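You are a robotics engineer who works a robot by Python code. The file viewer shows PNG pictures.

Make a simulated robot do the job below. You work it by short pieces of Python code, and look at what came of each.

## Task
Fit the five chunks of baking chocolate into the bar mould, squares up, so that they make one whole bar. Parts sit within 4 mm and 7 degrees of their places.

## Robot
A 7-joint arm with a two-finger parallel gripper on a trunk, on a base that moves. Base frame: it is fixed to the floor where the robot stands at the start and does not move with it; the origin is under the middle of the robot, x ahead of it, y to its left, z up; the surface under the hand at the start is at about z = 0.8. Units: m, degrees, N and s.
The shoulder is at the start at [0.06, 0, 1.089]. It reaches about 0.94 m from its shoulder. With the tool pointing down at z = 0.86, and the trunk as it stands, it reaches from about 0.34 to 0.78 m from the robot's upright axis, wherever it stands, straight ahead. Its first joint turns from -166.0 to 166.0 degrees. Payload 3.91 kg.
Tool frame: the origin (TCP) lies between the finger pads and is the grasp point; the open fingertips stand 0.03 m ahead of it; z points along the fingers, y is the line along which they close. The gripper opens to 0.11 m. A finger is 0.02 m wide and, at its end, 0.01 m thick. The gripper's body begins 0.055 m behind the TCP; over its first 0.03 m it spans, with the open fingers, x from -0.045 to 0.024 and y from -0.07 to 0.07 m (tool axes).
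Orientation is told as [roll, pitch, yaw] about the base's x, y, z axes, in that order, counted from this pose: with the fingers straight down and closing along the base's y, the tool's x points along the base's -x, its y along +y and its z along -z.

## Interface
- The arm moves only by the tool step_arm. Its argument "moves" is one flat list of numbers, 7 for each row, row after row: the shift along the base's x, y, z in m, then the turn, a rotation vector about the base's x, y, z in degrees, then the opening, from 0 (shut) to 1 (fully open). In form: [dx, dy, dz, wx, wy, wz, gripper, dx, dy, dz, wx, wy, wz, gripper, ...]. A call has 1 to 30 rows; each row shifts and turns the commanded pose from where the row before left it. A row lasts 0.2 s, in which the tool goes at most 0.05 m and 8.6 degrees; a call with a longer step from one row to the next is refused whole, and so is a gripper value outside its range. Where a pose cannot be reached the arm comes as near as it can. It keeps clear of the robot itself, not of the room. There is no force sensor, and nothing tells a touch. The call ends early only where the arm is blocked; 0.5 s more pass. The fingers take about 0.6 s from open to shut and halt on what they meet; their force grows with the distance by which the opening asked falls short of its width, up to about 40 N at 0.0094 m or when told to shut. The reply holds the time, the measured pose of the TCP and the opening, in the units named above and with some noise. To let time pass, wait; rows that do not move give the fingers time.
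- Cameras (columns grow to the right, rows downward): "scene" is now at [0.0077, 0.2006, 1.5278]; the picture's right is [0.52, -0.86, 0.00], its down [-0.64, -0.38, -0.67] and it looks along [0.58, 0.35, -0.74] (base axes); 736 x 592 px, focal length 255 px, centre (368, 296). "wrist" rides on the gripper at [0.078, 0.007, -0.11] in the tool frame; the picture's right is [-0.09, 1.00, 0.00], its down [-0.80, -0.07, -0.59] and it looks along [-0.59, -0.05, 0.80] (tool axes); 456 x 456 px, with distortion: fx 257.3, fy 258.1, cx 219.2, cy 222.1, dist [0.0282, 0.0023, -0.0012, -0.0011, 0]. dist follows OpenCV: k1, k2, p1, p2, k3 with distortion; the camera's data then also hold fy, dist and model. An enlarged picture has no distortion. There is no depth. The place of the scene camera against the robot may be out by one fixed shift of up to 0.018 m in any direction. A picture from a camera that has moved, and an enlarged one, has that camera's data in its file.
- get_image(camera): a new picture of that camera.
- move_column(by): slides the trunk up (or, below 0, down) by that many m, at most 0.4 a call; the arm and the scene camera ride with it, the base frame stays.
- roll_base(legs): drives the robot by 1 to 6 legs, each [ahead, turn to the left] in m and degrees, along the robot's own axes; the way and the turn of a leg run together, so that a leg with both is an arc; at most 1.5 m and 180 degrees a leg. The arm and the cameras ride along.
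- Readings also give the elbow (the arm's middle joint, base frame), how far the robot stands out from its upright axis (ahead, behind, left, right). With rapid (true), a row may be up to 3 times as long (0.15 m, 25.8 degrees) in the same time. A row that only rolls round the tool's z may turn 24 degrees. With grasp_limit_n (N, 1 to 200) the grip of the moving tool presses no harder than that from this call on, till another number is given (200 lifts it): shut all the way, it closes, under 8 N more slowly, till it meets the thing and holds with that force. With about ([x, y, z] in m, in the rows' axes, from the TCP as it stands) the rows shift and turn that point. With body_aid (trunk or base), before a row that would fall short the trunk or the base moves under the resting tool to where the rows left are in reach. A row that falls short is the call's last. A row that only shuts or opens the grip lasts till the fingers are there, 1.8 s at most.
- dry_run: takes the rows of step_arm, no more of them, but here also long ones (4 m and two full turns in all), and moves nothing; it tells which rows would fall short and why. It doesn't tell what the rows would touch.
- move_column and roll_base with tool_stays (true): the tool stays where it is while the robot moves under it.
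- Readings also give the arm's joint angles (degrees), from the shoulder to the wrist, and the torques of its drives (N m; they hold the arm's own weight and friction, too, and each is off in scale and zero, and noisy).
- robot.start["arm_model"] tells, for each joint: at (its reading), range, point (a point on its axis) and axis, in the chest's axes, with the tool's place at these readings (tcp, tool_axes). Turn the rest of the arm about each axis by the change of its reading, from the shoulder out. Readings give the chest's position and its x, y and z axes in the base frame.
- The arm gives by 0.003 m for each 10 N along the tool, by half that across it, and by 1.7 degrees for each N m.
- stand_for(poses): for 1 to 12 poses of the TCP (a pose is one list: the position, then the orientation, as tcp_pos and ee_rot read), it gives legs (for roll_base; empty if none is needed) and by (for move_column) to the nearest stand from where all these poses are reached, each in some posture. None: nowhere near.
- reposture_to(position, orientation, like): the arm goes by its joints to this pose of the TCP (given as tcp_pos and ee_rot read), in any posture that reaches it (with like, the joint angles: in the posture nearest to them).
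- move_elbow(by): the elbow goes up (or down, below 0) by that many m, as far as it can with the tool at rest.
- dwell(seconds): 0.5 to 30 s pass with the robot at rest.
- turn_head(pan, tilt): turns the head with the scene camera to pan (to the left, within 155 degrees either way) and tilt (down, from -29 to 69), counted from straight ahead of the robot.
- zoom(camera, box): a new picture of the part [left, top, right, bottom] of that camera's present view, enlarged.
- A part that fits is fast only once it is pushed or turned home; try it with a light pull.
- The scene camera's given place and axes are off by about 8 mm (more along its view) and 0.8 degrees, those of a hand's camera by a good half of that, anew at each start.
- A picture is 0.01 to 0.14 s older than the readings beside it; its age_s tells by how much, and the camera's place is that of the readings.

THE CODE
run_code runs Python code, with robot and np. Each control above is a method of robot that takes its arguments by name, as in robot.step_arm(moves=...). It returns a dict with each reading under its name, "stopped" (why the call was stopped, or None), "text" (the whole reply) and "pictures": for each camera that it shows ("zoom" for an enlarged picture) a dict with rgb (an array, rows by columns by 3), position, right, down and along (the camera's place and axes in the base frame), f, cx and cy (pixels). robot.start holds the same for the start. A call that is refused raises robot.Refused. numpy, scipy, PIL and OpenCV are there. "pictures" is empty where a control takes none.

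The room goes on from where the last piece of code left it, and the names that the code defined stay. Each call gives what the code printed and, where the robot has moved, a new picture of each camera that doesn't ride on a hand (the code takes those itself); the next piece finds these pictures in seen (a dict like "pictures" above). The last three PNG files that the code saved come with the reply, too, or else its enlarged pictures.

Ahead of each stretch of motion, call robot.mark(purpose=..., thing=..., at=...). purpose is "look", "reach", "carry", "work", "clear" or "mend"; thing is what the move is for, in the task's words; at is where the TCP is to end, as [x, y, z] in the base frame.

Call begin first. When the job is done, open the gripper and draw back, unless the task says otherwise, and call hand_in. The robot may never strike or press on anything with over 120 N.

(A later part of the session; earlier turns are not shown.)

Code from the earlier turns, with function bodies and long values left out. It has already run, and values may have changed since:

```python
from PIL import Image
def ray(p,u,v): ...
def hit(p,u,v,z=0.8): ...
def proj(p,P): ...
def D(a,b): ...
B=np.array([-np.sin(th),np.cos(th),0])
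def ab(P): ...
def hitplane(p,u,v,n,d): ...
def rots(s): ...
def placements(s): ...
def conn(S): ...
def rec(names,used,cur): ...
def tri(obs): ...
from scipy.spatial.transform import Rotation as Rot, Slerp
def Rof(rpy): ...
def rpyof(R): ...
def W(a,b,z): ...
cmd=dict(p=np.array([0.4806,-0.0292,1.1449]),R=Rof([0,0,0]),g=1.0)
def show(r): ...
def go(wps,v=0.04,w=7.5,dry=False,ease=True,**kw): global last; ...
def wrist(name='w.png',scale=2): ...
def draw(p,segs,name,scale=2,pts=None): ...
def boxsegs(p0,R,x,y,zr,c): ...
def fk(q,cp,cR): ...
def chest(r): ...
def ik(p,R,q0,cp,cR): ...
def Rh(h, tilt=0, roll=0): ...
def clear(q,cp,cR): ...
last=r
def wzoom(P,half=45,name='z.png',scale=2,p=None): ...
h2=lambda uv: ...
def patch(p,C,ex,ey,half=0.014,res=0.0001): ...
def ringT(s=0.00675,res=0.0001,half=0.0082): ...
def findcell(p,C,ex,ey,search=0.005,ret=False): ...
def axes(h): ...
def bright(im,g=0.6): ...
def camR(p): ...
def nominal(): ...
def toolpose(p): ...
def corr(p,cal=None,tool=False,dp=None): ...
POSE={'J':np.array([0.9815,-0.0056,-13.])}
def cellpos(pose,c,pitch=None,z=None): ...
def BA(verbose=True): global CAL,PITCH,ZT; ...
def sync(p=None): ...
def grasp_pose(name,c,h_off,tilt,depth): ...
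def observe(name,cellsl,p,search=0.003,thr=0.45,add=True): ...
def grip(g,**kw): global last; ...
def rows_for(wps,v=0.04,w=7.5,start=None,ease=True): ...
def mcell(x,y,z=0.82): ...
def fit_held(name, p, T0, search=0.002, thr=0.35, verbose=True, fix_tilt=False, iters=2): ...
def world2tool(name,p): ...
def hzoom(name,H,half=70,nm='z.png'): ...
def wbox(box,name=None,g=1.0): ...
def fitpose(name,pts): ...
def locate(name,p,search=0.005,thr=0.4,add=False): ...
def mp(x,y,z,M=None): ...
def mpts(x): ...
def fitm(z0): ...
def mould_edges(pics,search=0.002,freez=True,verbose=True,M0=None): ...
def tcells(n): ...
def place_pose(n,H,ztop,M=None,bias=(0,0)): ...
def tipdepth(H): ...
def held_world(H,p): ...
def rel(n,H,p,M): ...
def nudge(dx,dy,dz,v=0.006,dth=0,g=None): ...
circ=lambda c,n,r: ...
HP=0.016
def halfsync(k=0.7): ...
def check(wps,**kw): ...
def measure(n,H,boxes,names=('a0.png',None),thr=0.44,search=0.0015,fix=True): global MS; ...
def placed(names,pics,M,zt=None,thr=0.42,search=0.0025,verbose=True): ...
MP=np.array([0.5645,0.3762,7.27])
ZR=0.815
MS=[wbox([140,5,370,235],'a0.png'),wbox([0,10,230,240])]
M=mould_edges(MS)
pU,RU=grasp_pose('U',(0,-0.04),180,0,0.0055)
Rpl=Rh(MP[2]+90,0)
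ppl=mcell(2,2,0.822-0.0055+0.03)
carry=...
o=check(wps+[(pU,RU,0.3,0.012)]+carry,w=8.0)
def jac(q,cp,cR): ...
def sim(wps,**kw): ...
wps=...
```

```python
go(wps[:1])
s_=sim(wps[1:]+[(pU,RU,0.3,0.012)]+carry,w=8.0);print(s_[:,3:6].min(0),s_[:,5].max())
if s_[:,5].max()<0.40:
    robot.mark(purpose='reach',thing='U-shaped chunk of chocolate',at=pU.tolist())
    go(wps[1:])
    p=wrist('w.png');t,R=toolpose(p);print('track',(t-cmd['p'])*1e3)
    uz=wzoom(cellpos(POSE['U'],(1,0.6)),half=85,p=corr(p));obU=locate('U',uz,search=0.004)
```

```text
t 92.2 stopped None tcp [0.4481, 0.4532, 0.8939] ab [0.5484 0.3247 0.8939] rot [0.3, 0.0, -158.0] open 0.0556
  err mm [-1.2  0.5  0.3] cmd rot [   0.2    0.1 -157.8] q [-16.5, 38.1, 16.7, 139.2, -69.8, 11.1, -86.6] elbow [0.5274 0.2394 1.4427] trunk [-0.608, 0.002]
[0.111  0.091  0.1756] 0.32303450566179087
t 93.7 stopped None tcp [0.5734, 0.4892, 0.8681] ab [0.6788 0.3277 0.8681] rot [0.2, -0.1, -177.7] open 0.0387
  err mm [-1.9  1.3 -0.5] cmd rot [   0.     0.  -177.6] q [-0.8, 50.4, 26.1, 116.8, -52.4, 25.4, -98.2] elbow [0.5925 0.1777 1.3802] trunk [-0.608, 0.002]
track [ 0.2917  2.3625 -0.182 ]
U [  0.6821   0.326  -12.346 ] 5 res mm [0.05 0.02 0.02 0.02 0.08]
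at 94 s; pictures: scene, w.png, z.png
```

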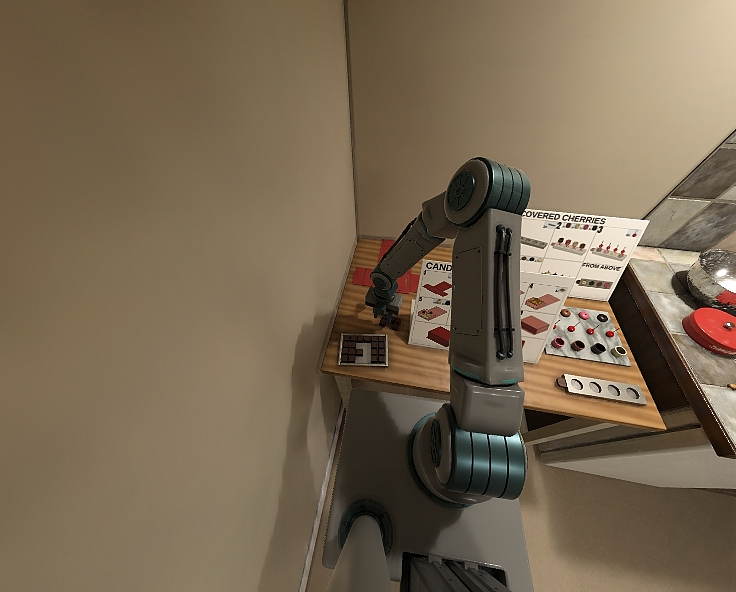

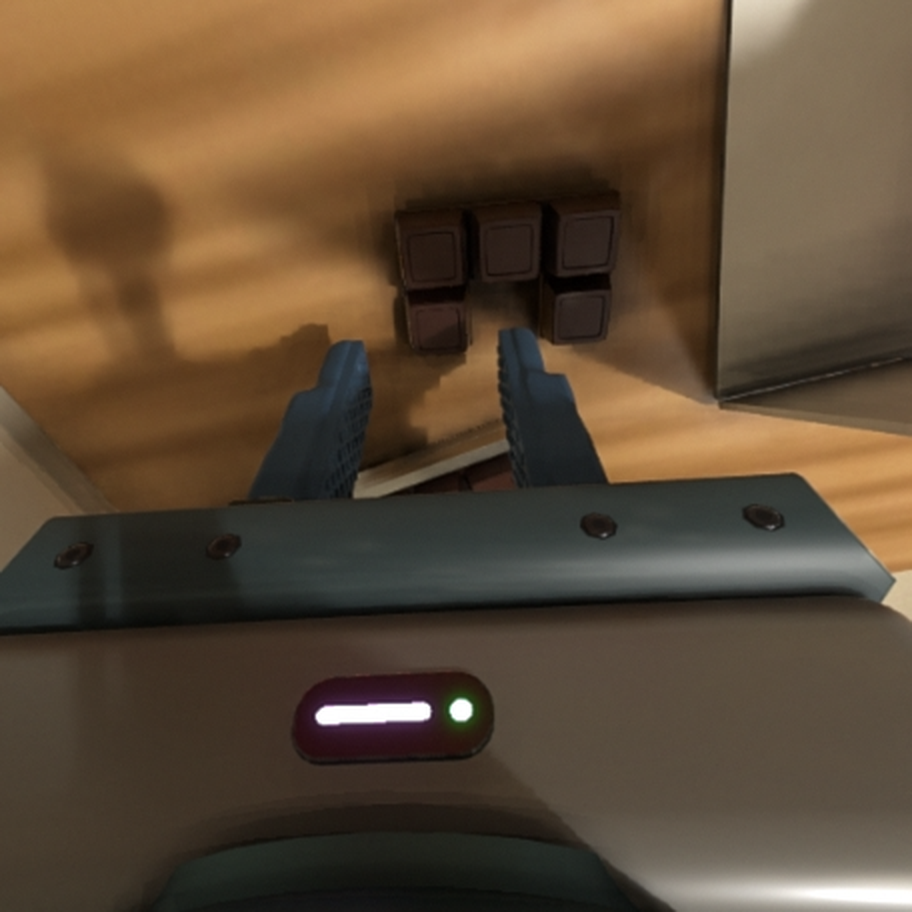

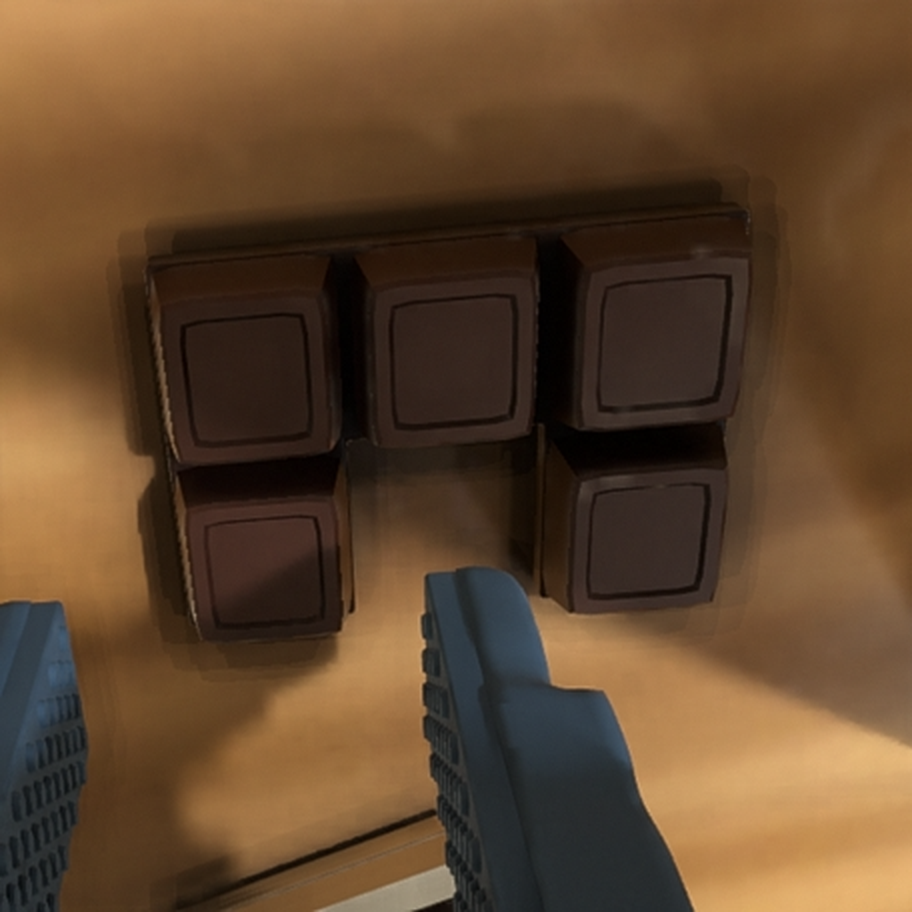

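```python
halfsync(0.7)
pU,RU=grasp_pose('U',(0,-0.02),180,0,0.0046)
go([(pU,RU,0.30)],v=0.012)
p=wrist('w.png');t,R=toolpose(p);print('track',(t-cmd['p'])*1e3)
H=world2tool('U',p);hz=hzoom('U',H,half=85);H=fit_held('U',hz,H,search=0.003,thr=0.45,fix_tilt=True);print(tipdepth(H))
if 4.2<np.mean(tipdepth(H))<7:
    grip(0.0,grasp_limit_n=18)
    p=wrist('w.png');hz=hzoom('U',H,half=85);HU=fit_held('U',hz,H,search=0.003,thr=0.45,fix_tilt=True);print(tipdepth(HU))
```

```text
t 95.1 stopped None tcp [0.5751, 0.4879, 0.8407] ab [0.6801 0.326  0.8407] rot [0.2, -0.2, -177.7] open 0.0328
  err mm [-1.5 -0.5 -0.8] cmd rot [   0.     0.  -177.6] q [-3.2, 53.6, 22.9, 115.5, -54.9, 22.6, -95.9] elbow [0.6035 0.1906 1.3604] trunk [-0.608, 0.002]
track [-1.4021 -0.2902 -0.5917]
held U cells [((0, 1), 0.61), ((1, 1), 0.6), ((2, 1), 0.59), ((0, 0), 0.58), ((2, 0), 0.58)] rms 0.07 o [ 1.05  0.77 24.99] shift [-0.93  1.04  0.19] rot [0.02 0.16 0.08]
[5.03, 4.91, 5.11, 4.99]
t 96.1 stopped None tcp [0.5744, 0.4881, 0.8409] ab [0.6795 0.3264 0.8409] rot [0.1, 0.0, -177.9] open 0.0192
  err mm [-2.2 -0.3 -0.6] cmd rot [   0.     0.  -177.6] q [-3.6, 53.3, 22.5, 115.8, -55.2, 22.1, -95.3] elbow [0.6037 0.1943 1.3652] trunk [-0.608, 0.002]
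held U cells [((0, 1), 0.64), ((1, 1), 0.6), ((2, 1), 0.58), ((0, 0), 0.54), ((2, 0), 0.56)] rms 0.085 o [ 2.04 -0.   26.25] shift [ 0.98 -0.77  1.25] rot [-0.11 -0.01 -0.28]
[3.79, 3.67, 3.83, 3.71]
at 96 s; pictures: scene, w.png, z.png
```

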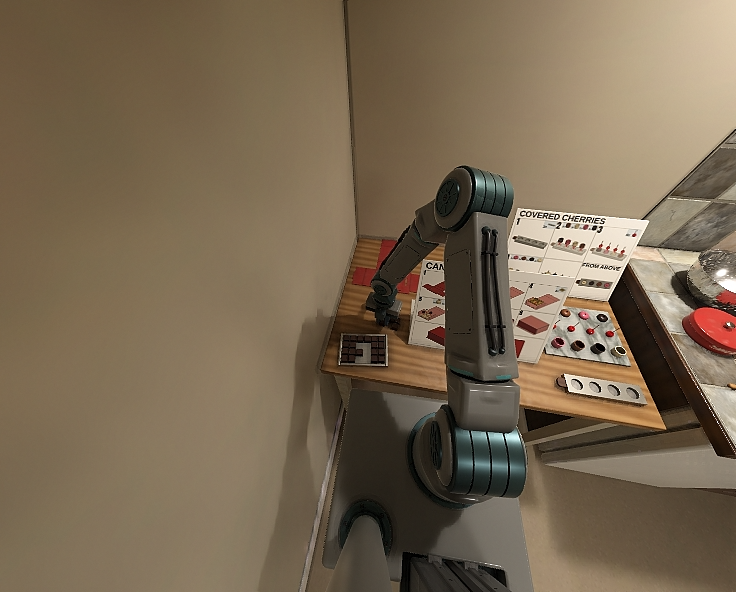

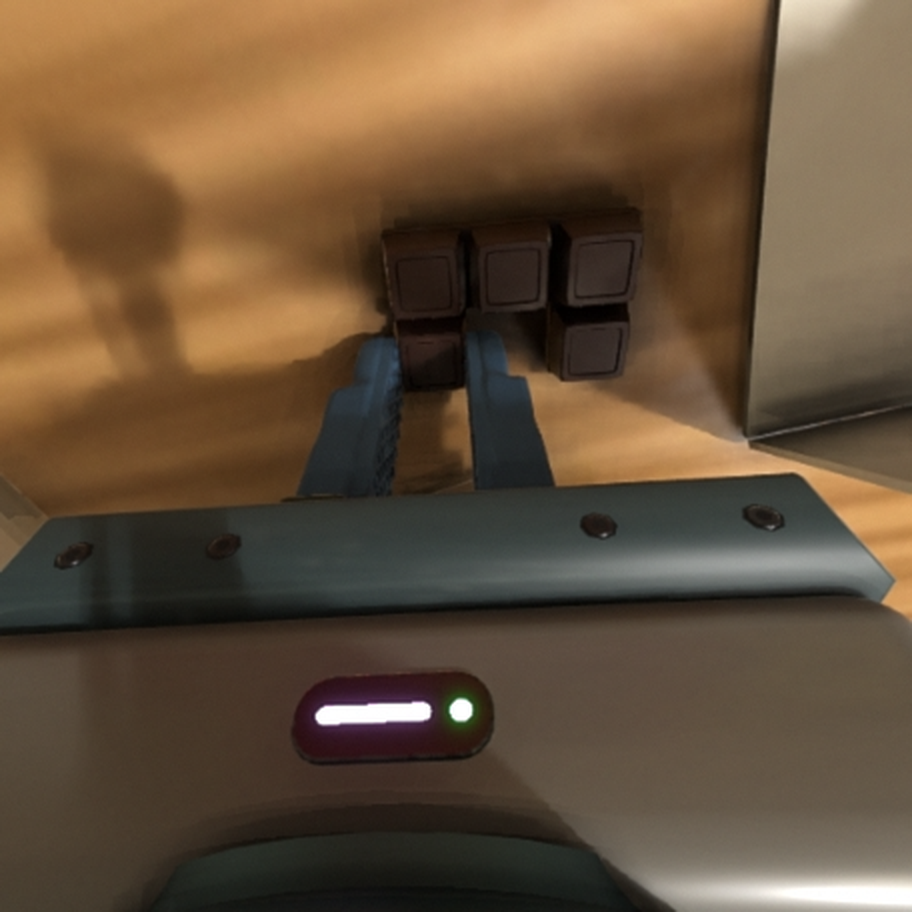

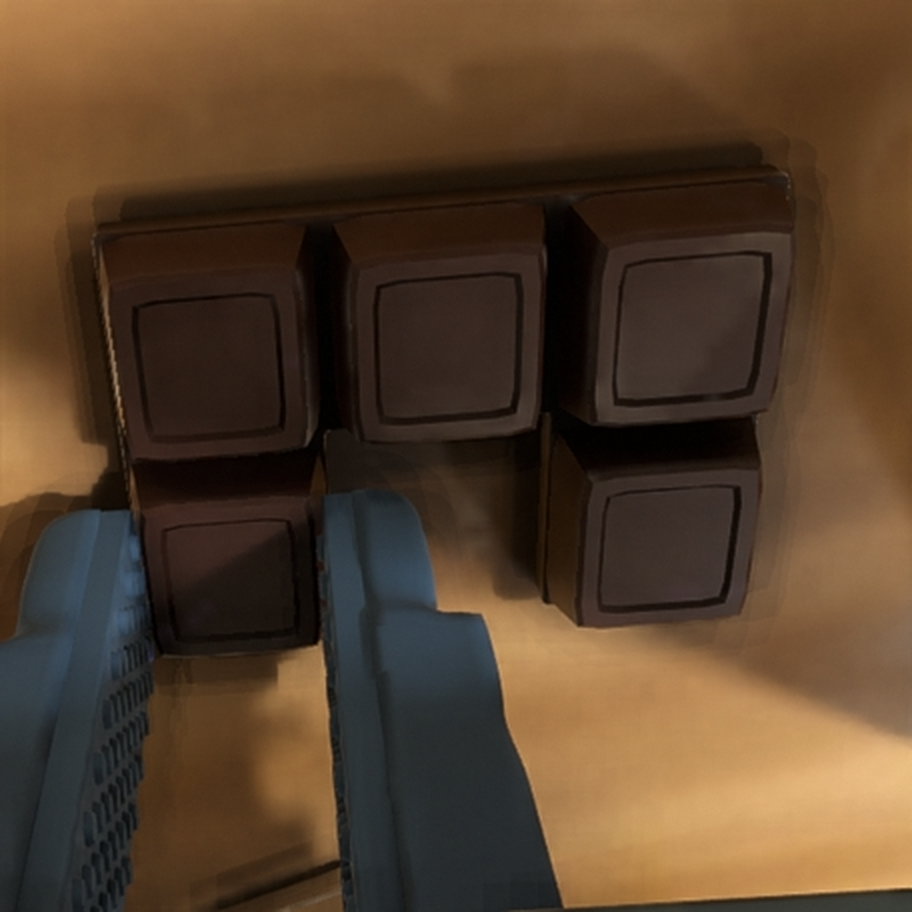

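```python
robot.mark(purpose='carry',thing='U-shaped chunk of chocolate',at=place_pose('U',HU,0.826)[0].tolist())
go([(cmd['p']+[0,0,0.015],RU,0)],v=0.008)
p=wrist('w.png');hz=hzoom('U',HU,half=85);H=fit_held('U',hz,HU,search=0.003,thr=0.45);print(tipdepth(H))
```

```text
t 97.2 stopped None tcp [0.5749, 0.4883, 0.8553] ab [0.68   0.3264 0.8553] rot [0.1, 0.0, -177.9] open 0.0192
  err mm [-1.7 -0.1 -1.2] cmd rot [   0.     0.  -177.6] q [-2.1, 51.6, 24.3, 116.5, -53.9, 23.7, -96.7] elbow [0.5967 0.1858 1.3731] trunk [-0.608, 0.002]
held U cells [((0, 1), 0.62), ((1, 1), 0.59), ((2, 1), 0.56), ((0, 0), 0.56), ((2, 0), 0.59)] rms 0.085 o [ 1.93 -0.11 27.04] shift [-0.11 -0.1   0.8 ] rot [-0.13 -1.49  0.02]
[2.63, 3.29, 2.63, 3.29]
at 97 s; pictures: scene, w.png, z.png
```

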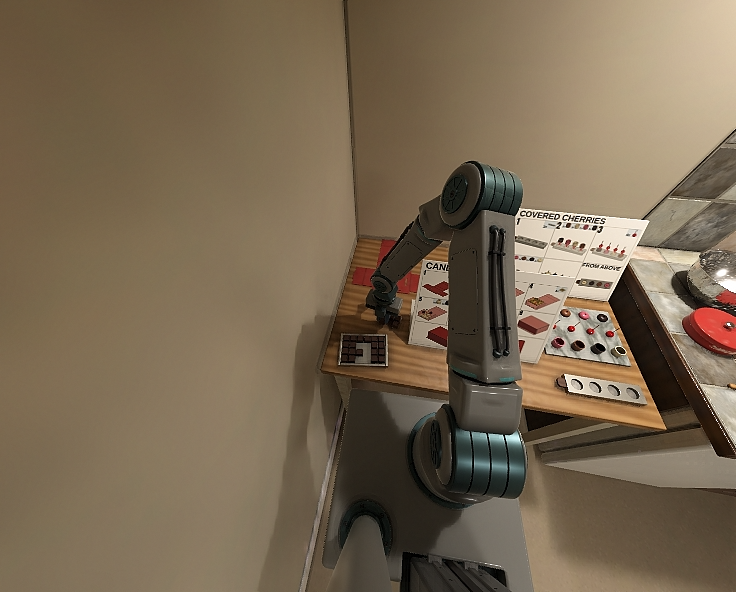

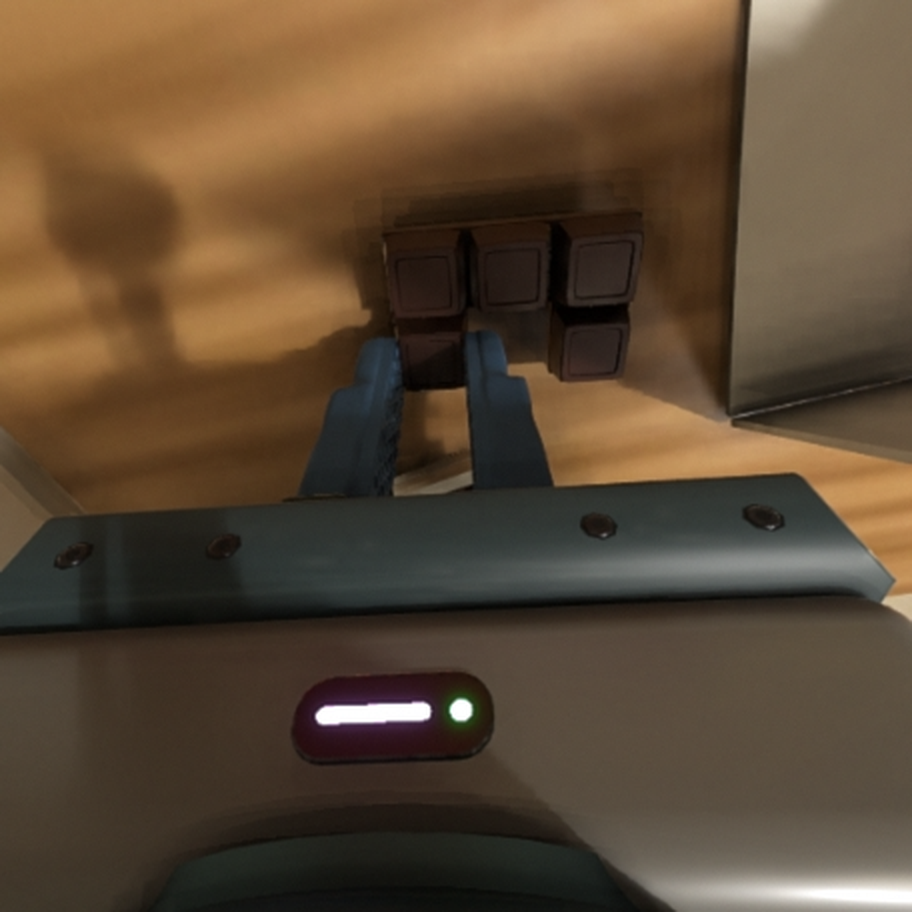

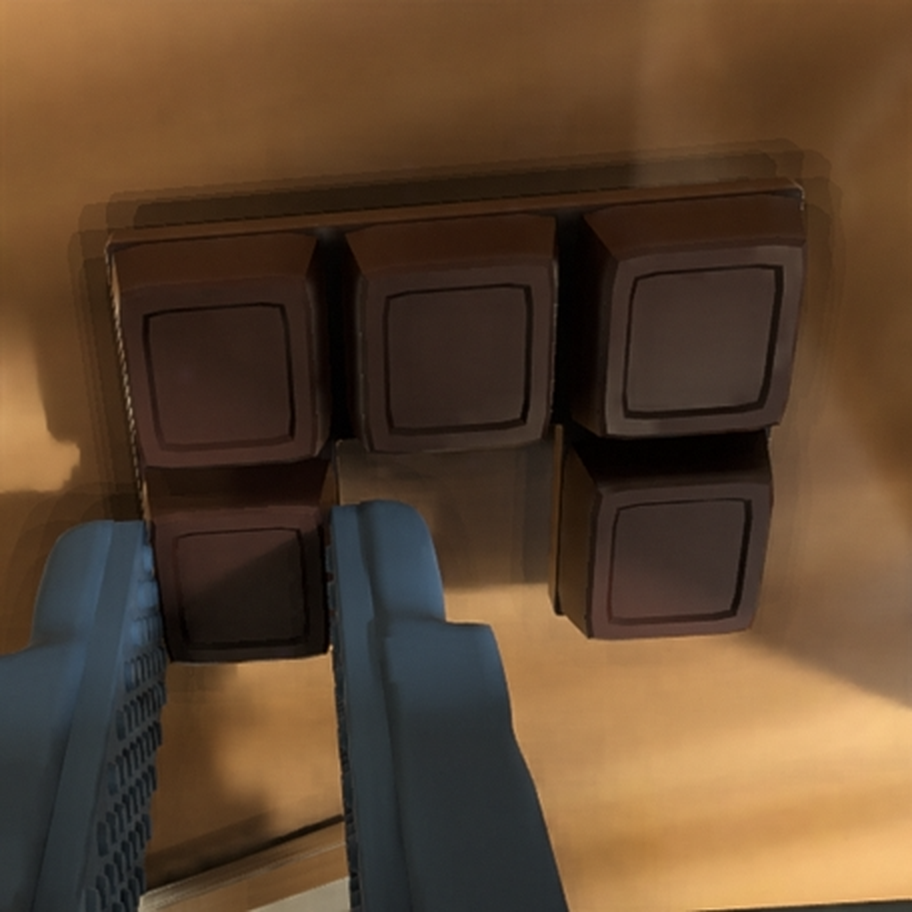

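```python
r=robot.dwell(seconds=1.0);last=r;print(r['opening'])
p=wrist('w.png');hz=hzoom('U',H,half=85);H2=fit_held('U',hz,H,search=0.003,thr=0.45);print(tipdepth(H2))
```

```text
0.0192
held U cells [((0, 1), 0.6), ((1, 1), 0.58), ((2, 1), 0.57), ((0, 0), 0.56), ((2, 0), 0.59)] rms 0.095 o [ 1.92 -0.1  27.07] shift [-0.01  0.    0.03] rot [-0.   -0.03  0.01]
[2.6, 3.28, 2.59, 3.27]
at 98 s; pictures: scene, w.png, z.png
```

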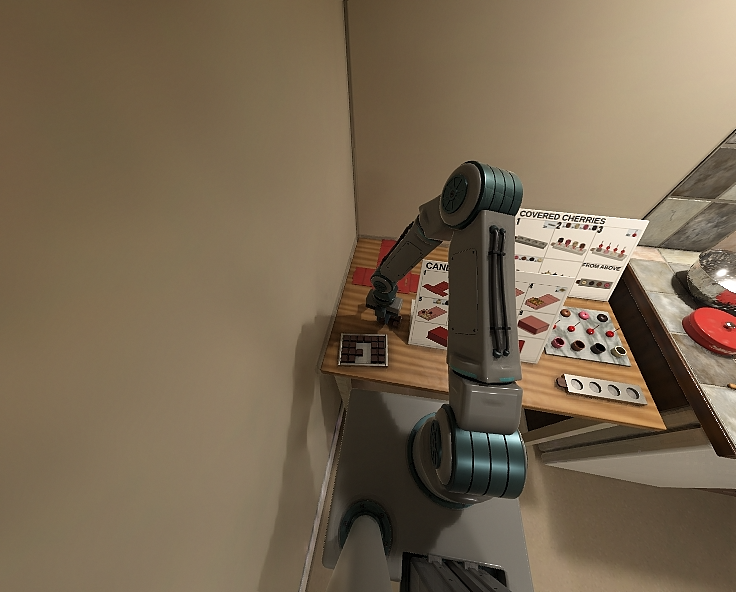

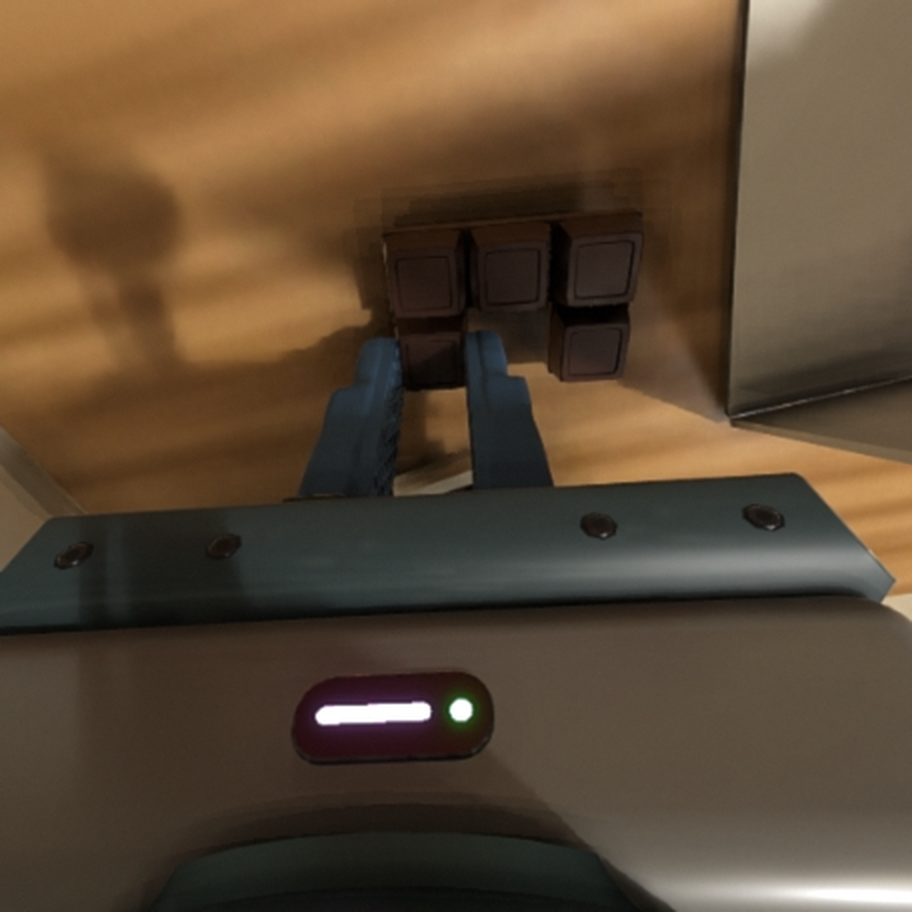

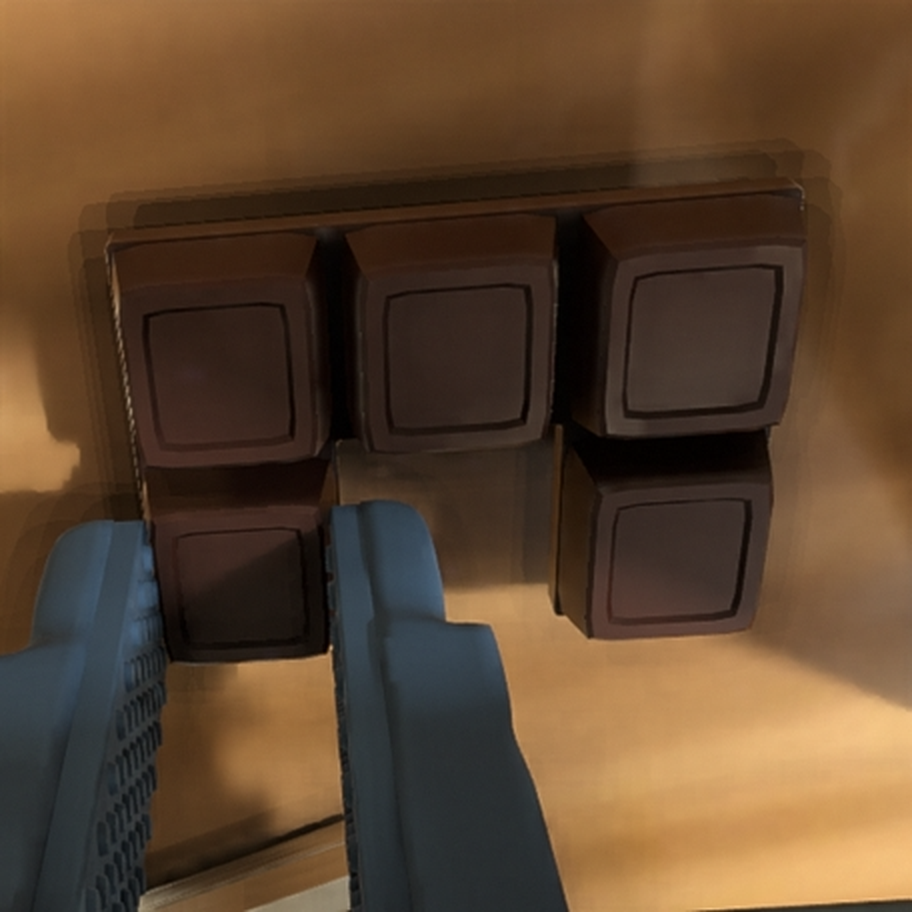

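```python
HU=H2
pp,Rp_=place_pose('U',HU,ZR+0.012+HP,bias=(0.0,0.0001));print(ab(pp),rpyof(Rp_))
wps=[(cmd['p']+[0,0,0.016]+B*0.003,Rh(165,0),0,0.01),(W(0.635,0.365,0.880),Rh(138,0),0),(pp+[0,0,0.008],Rp_,0),(pp,Rp_,0,0.008)]
o=check(wps,v=0.02,w=6);s_=sim(wps,v=0.02,w=6);print(s_[:,5].max(),s_[-1])
go(wps,v=0.02,w=6)
H,M=measure('U',HU,[[170,0,410,240],[60,0,300,240]],names=('a0.png','a1.png'),fix=False)
_=placed('JVFP',MS,M)
```

```text
[0.574  0.3915 0.8701] [ -1.2973   0.005  112.1254]
min forearm,wrist,body,wall [0.116 0.093 0.021 0.066] max elbow b 0.322 ikerr 0.0 end q [-35.  43.   4. 128. -25.   8. -34.]
15 every row is in reach
0.3210003392353063 [  0.5722   0.3909   0.8709   0.234    0.197    0.321  -34.6689  43.2347   4.2661 128.413  -25.9167   8.2938 -32.2961]
t 101.8 stopped None tcp [0.4548, 0.5243, 0.8696] ab [0.573  0.3917 0.8696] rot [-1.3, 0.0, 112.1] open 0.0
  err mm [-1.1 -0.  -0.5] cmd rot [ -1.3   0.  112.1] q [-34.2, 43.2, 4.6, 128.3, -26.6, 8.5, -31.9] elbow [0.5127 0.3194 1.4154] trunk [-0.608, 0.002]
track [-0.4935 -0.6118 -0.6107]
numpy/_core/fromnumeric.py:3860: RuntimeWarning: Mean of empty slice.
  return _methods._mean(a, axis=axis, dtype=dtype,
numpy/_core/_methods.py:144: RuntimeWarning: invalid value encountered in scalar divide
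  ret = ret.dtype.type(ret / rcount)
held U cells [] rms nan o [ 1.92 -0.1  27.07] shift [0. 0. 0.] rot [0. 0. 0.]
mould [0.5646 0.375  7.0762 0.8149] {(-1, 0): (43, -0.02), (0, -1): (68, -0.0), (0, 1): (71, -0.0)} mad 0.05
cell, dx, dy, underside above rim (mm)
[[ 3.    2.   -0.84 -0.57 11.5 ]
 [ 3.    1.   -0.84 -0.57 11.51]
 [ 3.    0.   -0.84 -0.57 11.53]
 [ 2.    2.   -0.84 -0.57 11.46]
 [ 2.    0.   -0.84 -0.57 11.5 ]]
J [((5, 2), 0.57, -0.67, 0.87), ((5, 3), 0.55, -0.7, 0.97), ((4, 3), 0.56, -0.74, 0.95), ((3, 3), 0.58, -0.74, 0.91)]
   free fit dx,dy,top above rim,dth [-0.69  0.87  8.26  0.04] rms 0.07
V [((0, 1), 0.48, -0.52, 0.57), ((1, 3), 0.44, -0.33, 1.14), ((2, 3), 0.57, -0.31, 0.86)]
   free fit dx,dy,top above rim,dth [ 0.25  0.71  9.09 -0.01] rms 0.27
F [((1, 1), 0.61, -1.34, -0.41), ((2, 1), 0.58, -1.13, -0.4), ((0, 0), 0.55, -1.32, -0.43), ((1, 0), 0.58, -1.15, -0.45)]
   free fit dx,dy,top above rim,dth [-0.93 -0.35  8.5   0.01] rms 0.12
P [((4, 0), 0.6, 0.78, 0.61), ((4, 1), 0.59, 0.48, 0.66), ((4, 2), 0.58, 0.18, 0.67), ((5, 1), 0.58, 0.45, 0.9)]
   free fit dx,dy,top above rim,dth [0.54 0.76 8.09 0.69] rms 0.09
at 102 s; pictures: scene, w.png, a0.png, a1.png
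```

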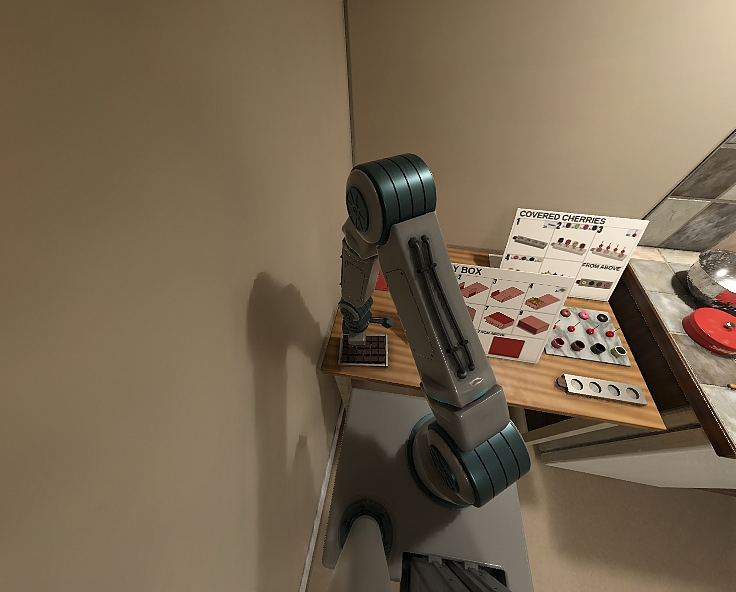

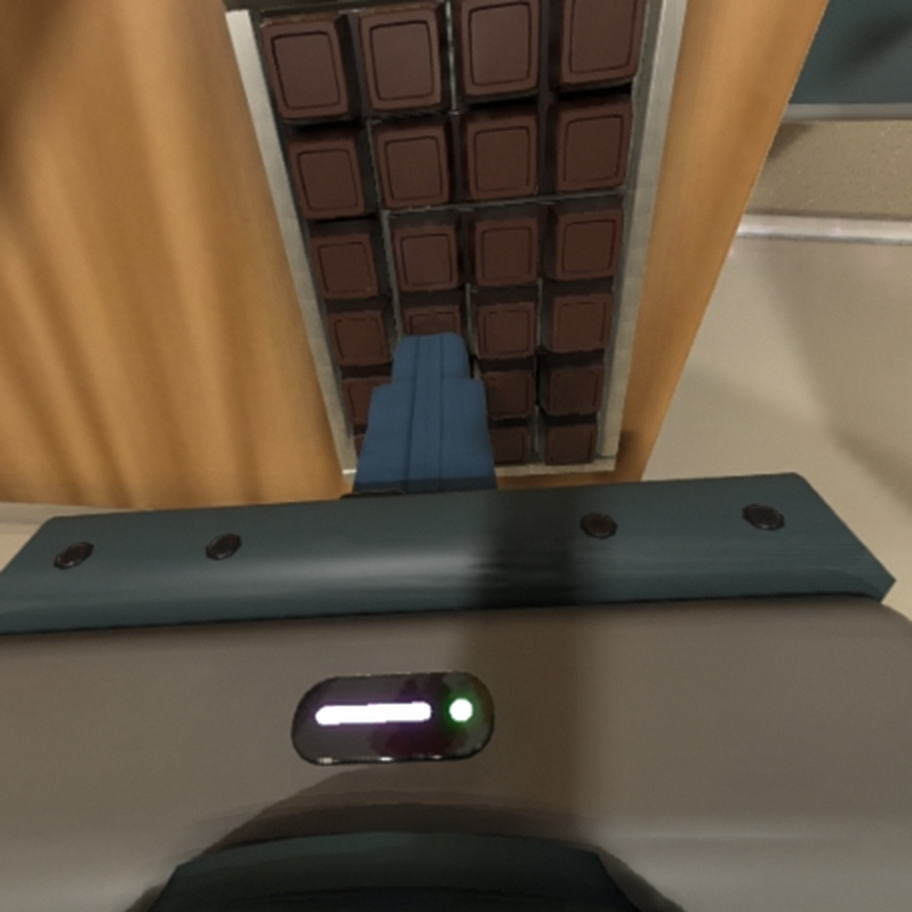

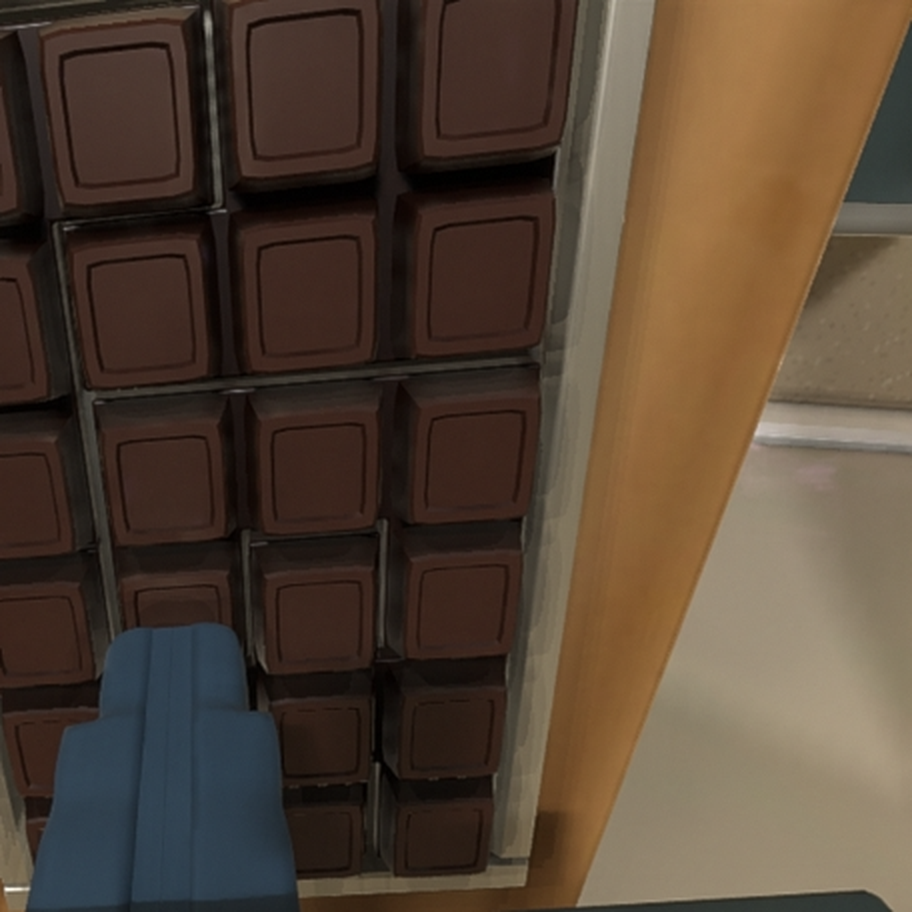

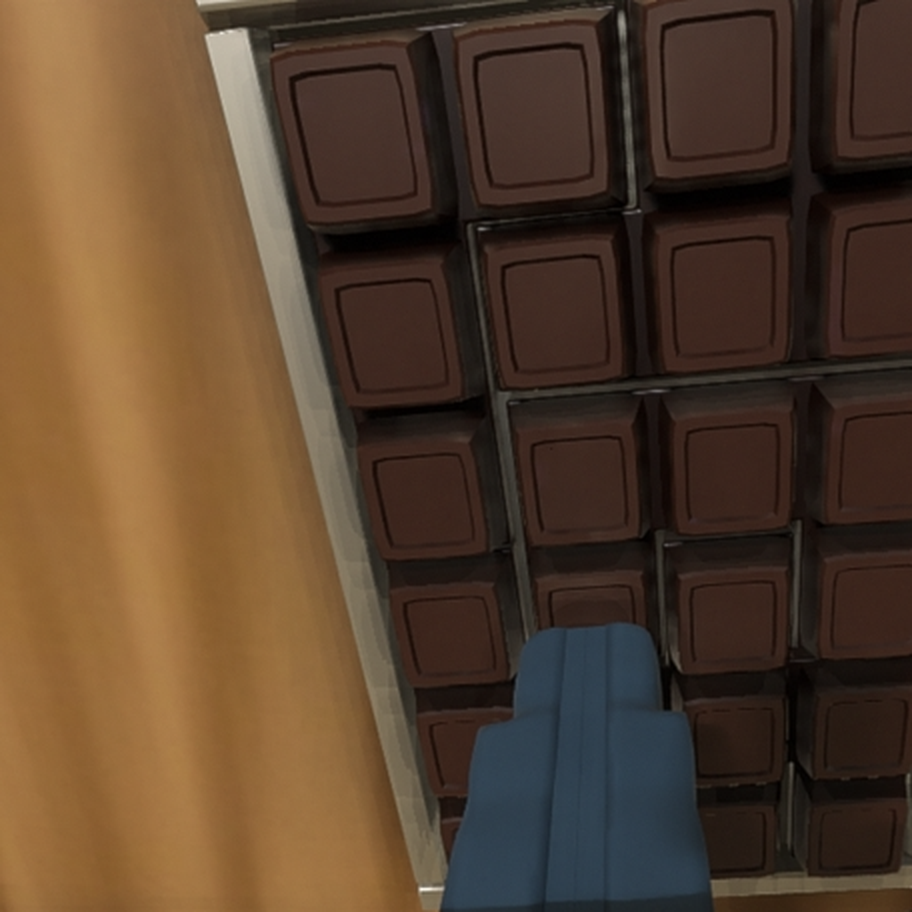

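```python
ex_=[wbox([185,85,320,220],'a0.png'),wbox([130,0,260,130]),wbox([215,0,345,130]),wbox([130,100,260,230]),wbox([200,130,320,250],'a1.png')]
_=placed('JVFPU',ex_,M)
```

```text
J [((5, 2), 0.58, -0.71, 0.84), ((5, 3), 0.55, -0.74, 0.92), ((4, 3), 0.57, -0.75, 0.89), ((3, 3), 0.57, -0.72, 0.85)]
   free fit dx,dy,top above rim,dth [-0.72  0.85  8.1   0.04] rms 0.14
V [((0, 1), 0.51, -0.53, 0.5), ((1, 3), 0.47, -0.44, 1.1), ((2, 3), 0.56, -0.33, 0.79)]
   free fit dx,dy,top above rim,dth [0.22 0.63 9.11 0.02] rms 0.5
F [((1, 1), 0.6, -1.32, -0.48), ((2, 1), 0.6, -1.2, -0.45), ((0, 0), 0.56, -1.3, -0.51), ((1, 0), 0.62, -1.17, -0.49)]
   free fit dx,dy,top above rim,dth [-1.07 -0.44  8.3   0.05] rms 0.16
P [((4, 0), 0.61, 0.79, 0.58), ((4, 1), 0.61, 0.48, 0.61), ((4, 2), 0.58, 0.16, 0.64), ((5, 1), 0.59, 0.42, 0.85)]
   free fit dx,dy,top above rim,dth [0.52 0.71 8.01 0.72] rms 0.21
U [((3, 2), 0.59, -0.13, -0.44), ((3, 1), 0.6, -0.07, -0.48), ((3, 0), 0.61, -0.07, -0.49), ((2, 2), 0.47, -0.1, -0.41), ((2, 0), 0.59, -0.08, -0.44)]
   free fit dx,dy,top above rim,dth [-0.05 -0.45  8.13  0.02] rms 0.13
at 102 s; pictures: a0.png, a1.png
```

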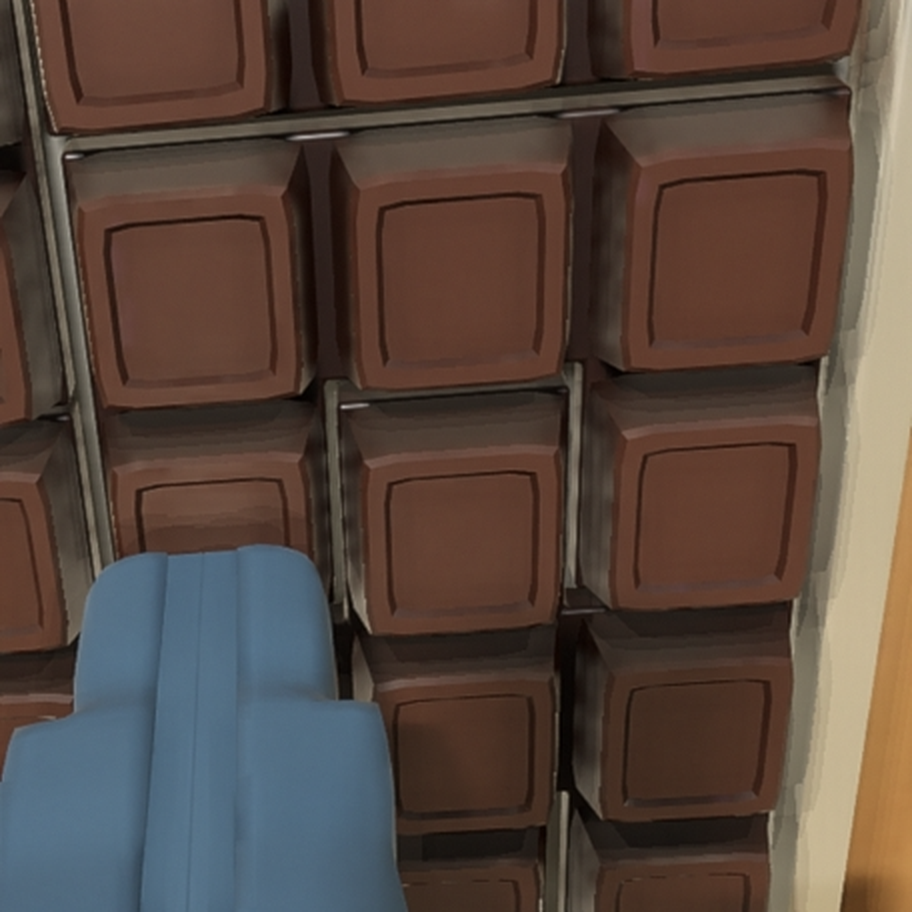

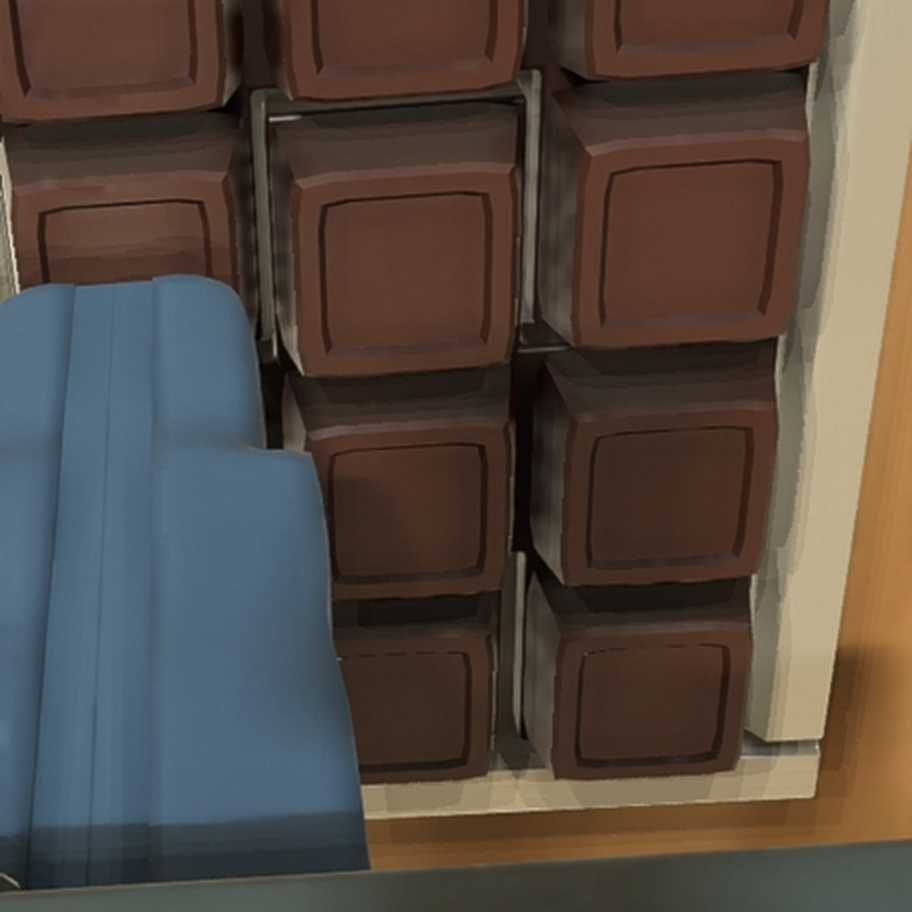

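```python
pe=W(0.565,0.375,0.98)
robot.mark(purpose='clear',thing='finished chocolate bar in the mould',at=pe.tolist())
wps=[(cmd['p']+[0,0,0.03],Rh(97.3,0),0.3,0.025),(pe,Rh(97.3,0),1.0,0.03)]
s_=sim(wps);print(s_[:,3:6].min(0),s_[:,5].max())
go(wps,grasp_limit_n=200)
p=wrist('w.png')
full=wzoom(mp(0,0,0.82),half=100,p=corr(p),name='a0.png')
M=mould_edges([full],search=0.003)
q=corr(p);ex_=[wzoom(mp(x,y,0.823),half=48,p=q,name=None) for x in(-0.048,0,0.048) for y in(-0.024,0.024)]
_=placed('JVFPU',ex_,M)
zz=robot.zoom(camera='scene',box=[310,215,690,445]);Image.fromarray(zz['pictures']['zoom']['rgb']).save('a1.png')
```

```text
[0.236  0.199  0.2342] 0.30816814806420356
t 103.3 stopped None tcp [0.4509, 0.5055, 0.9806] ab [0.5644 0.3745 0.9806] rot [0.2, 0.2, 111.7] open 0.11
  err mm [-0.4 -0.6  0.6] cmd rot [  0.   0. 112.] q [-20.6, 25.9, 18.6, 132.6, -20.1, 24.2, -39.5] elbow [0.4589 0.2349 1.4901] trunk [-0.608, 0.002]
mould [0.5643 0.3746 7.2622 0.8138] {(0, 1): (71, -0.0), (1, 0): (2, -0.63), (-1, 0): (54, -0.01), (0, -1): (71, 0.0)} mad 0.058
J [((5, 2), 0.58, -0.72, 0.86), ((5, 3), 0.57, -0.76, 0.93), ((4, 3), 0.58, -0.8, 0.9), ((3, 3), 0.58, -0.84, 0.86)]
   free fit dx,dy,top above rim,dth [-0.72  0.8   8.56  0.06] rms 0.04
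V [((0, 1), 0.59, -0.4, 0.75), ((0, 2), 0.57, -0.39, 0.78), ((0, 3), 0.58, -0.41, 0.85), ((1, 3), 0.59, -0.4, 0.83), ((2, 3), 0.59, -0.39, 0.81)]
   free fit dx,dy,top above rim,dth [-0.29  0.77  8.24  0.01] rms 0.07
F [((1, 2), 0.59, -1.44, -0.41), ((1, 1), 0.61, -1.27, -0.45), ((2, 1), 0.6, -1.23, -0.42), ((0, 0), 0.59, -1.21, -0.52), ((1, 0), 0.6, -1.18, -0.49)]
   free fit dx,dy,top above rim,dth [-1.13 -0.45  8.32  0.2 ] rms 0.14
P [((4, 0), 0.6, 0.69, 0.57), ((4, 1), 0.6, 0.41, 0.61), ((4, 2), 0.58, 0.1, 0.67), ((5, 0), 0.59, 0.7, 0.82), ((5, 1), 0.57, 0.41, 0.87)]
   free fit dx,dy,top above rim,dth [0.51 0.71 8.46 0.66] rms 0.1
U [((3, 2), 0.6, -0.22, -0.41), ((3, 1), 0.61, -0.18, -0.47), ((3, 0), 0.61, -0.17, -0.5), ((2, 2), 0.6, -0.25, -0.38), ((2, 0), 0.61, -0.19, -0.46)]
   free fit dx,dy,top above rim,dth [-0.09 -0.44  8.43  0.03] rms 0.11
at 103 s; pictures: scene, w.png, a0.png, a1.png
```

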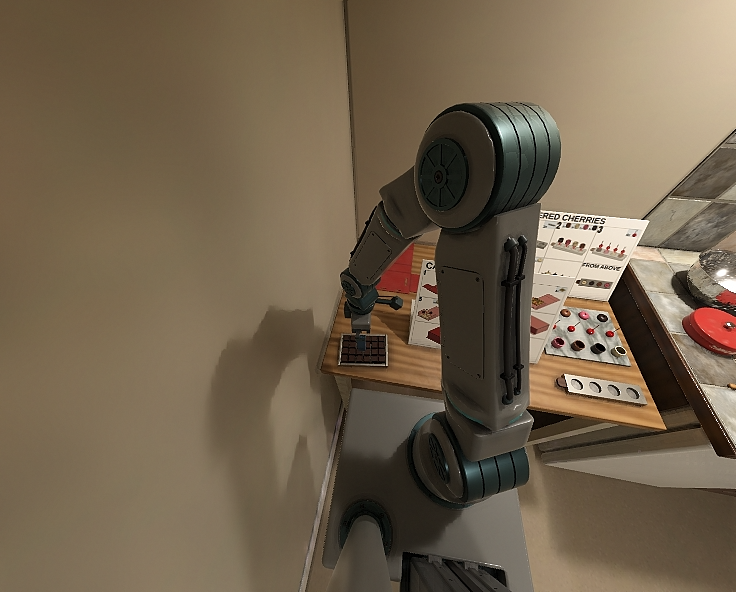

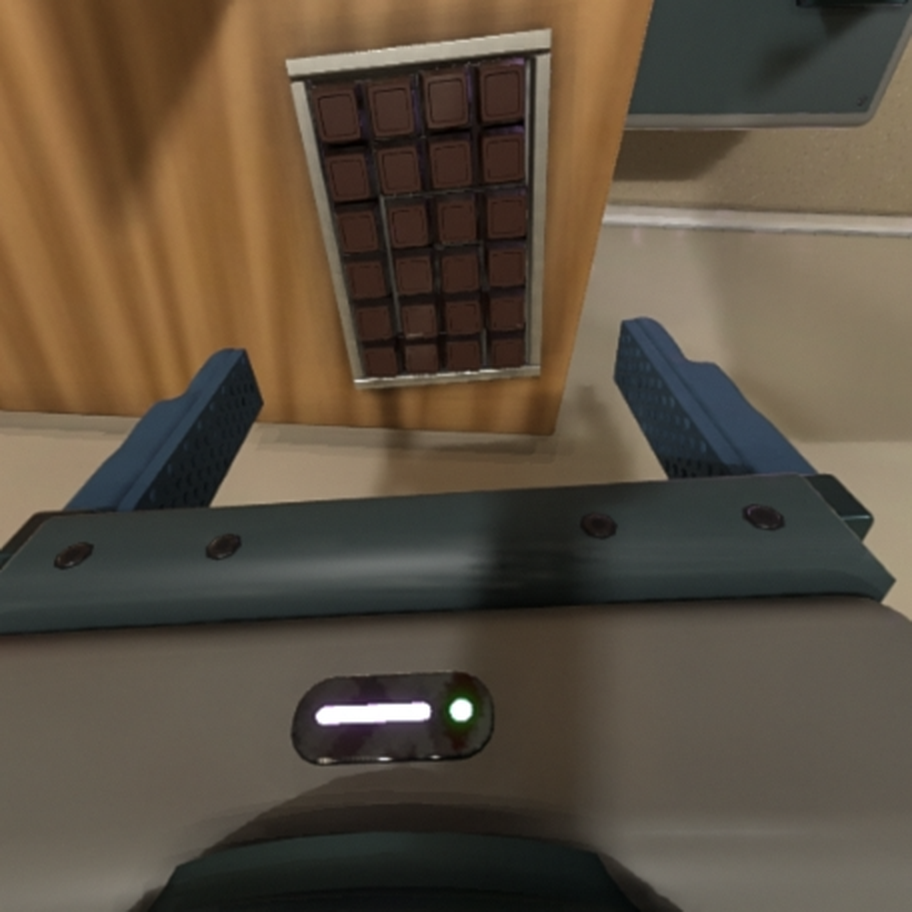

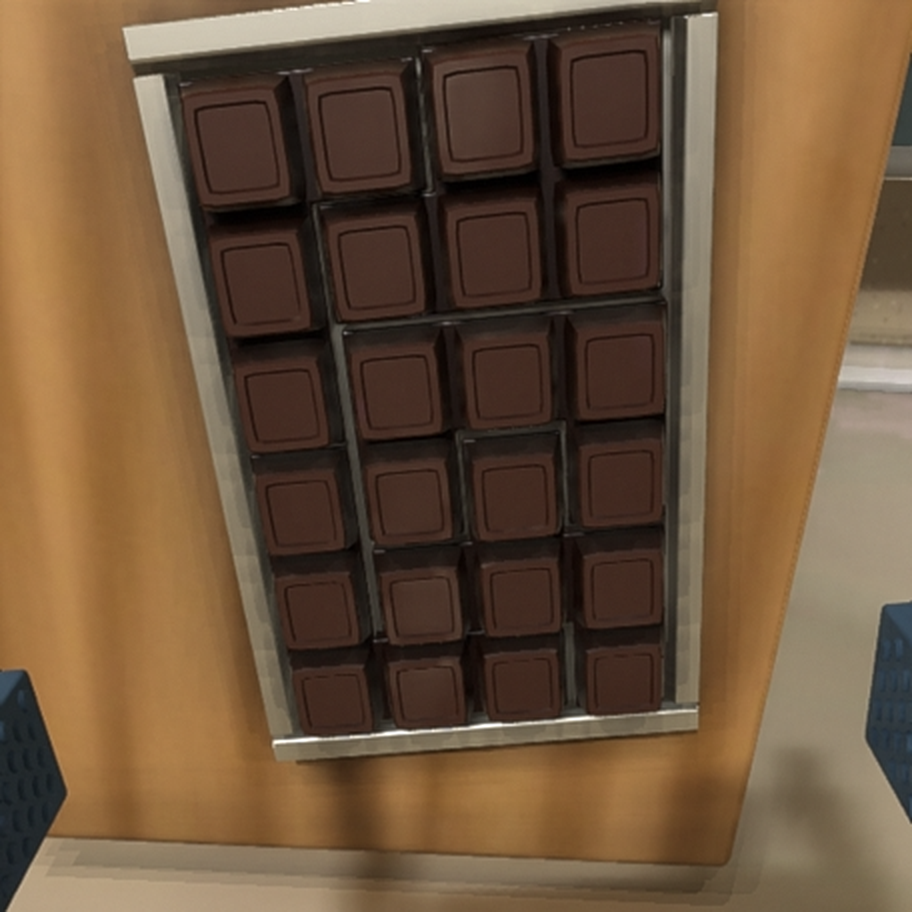

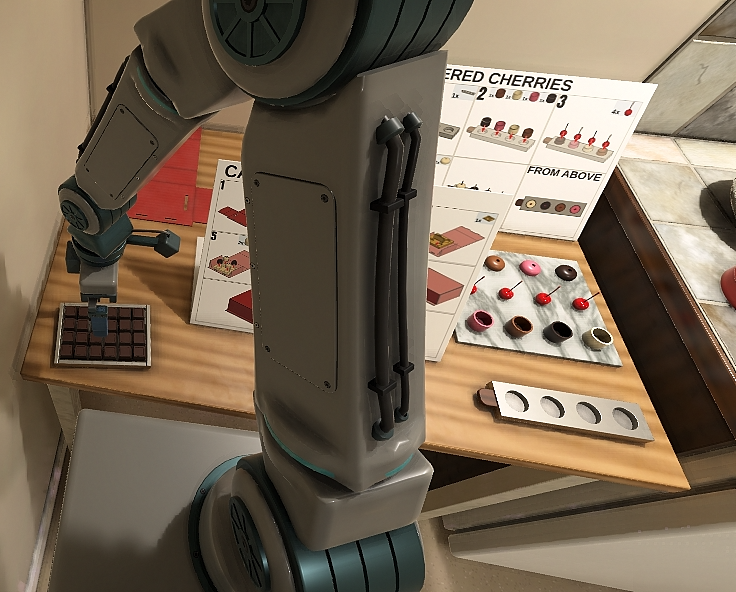

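Request:
hand_in()

```text
Handed in.
```

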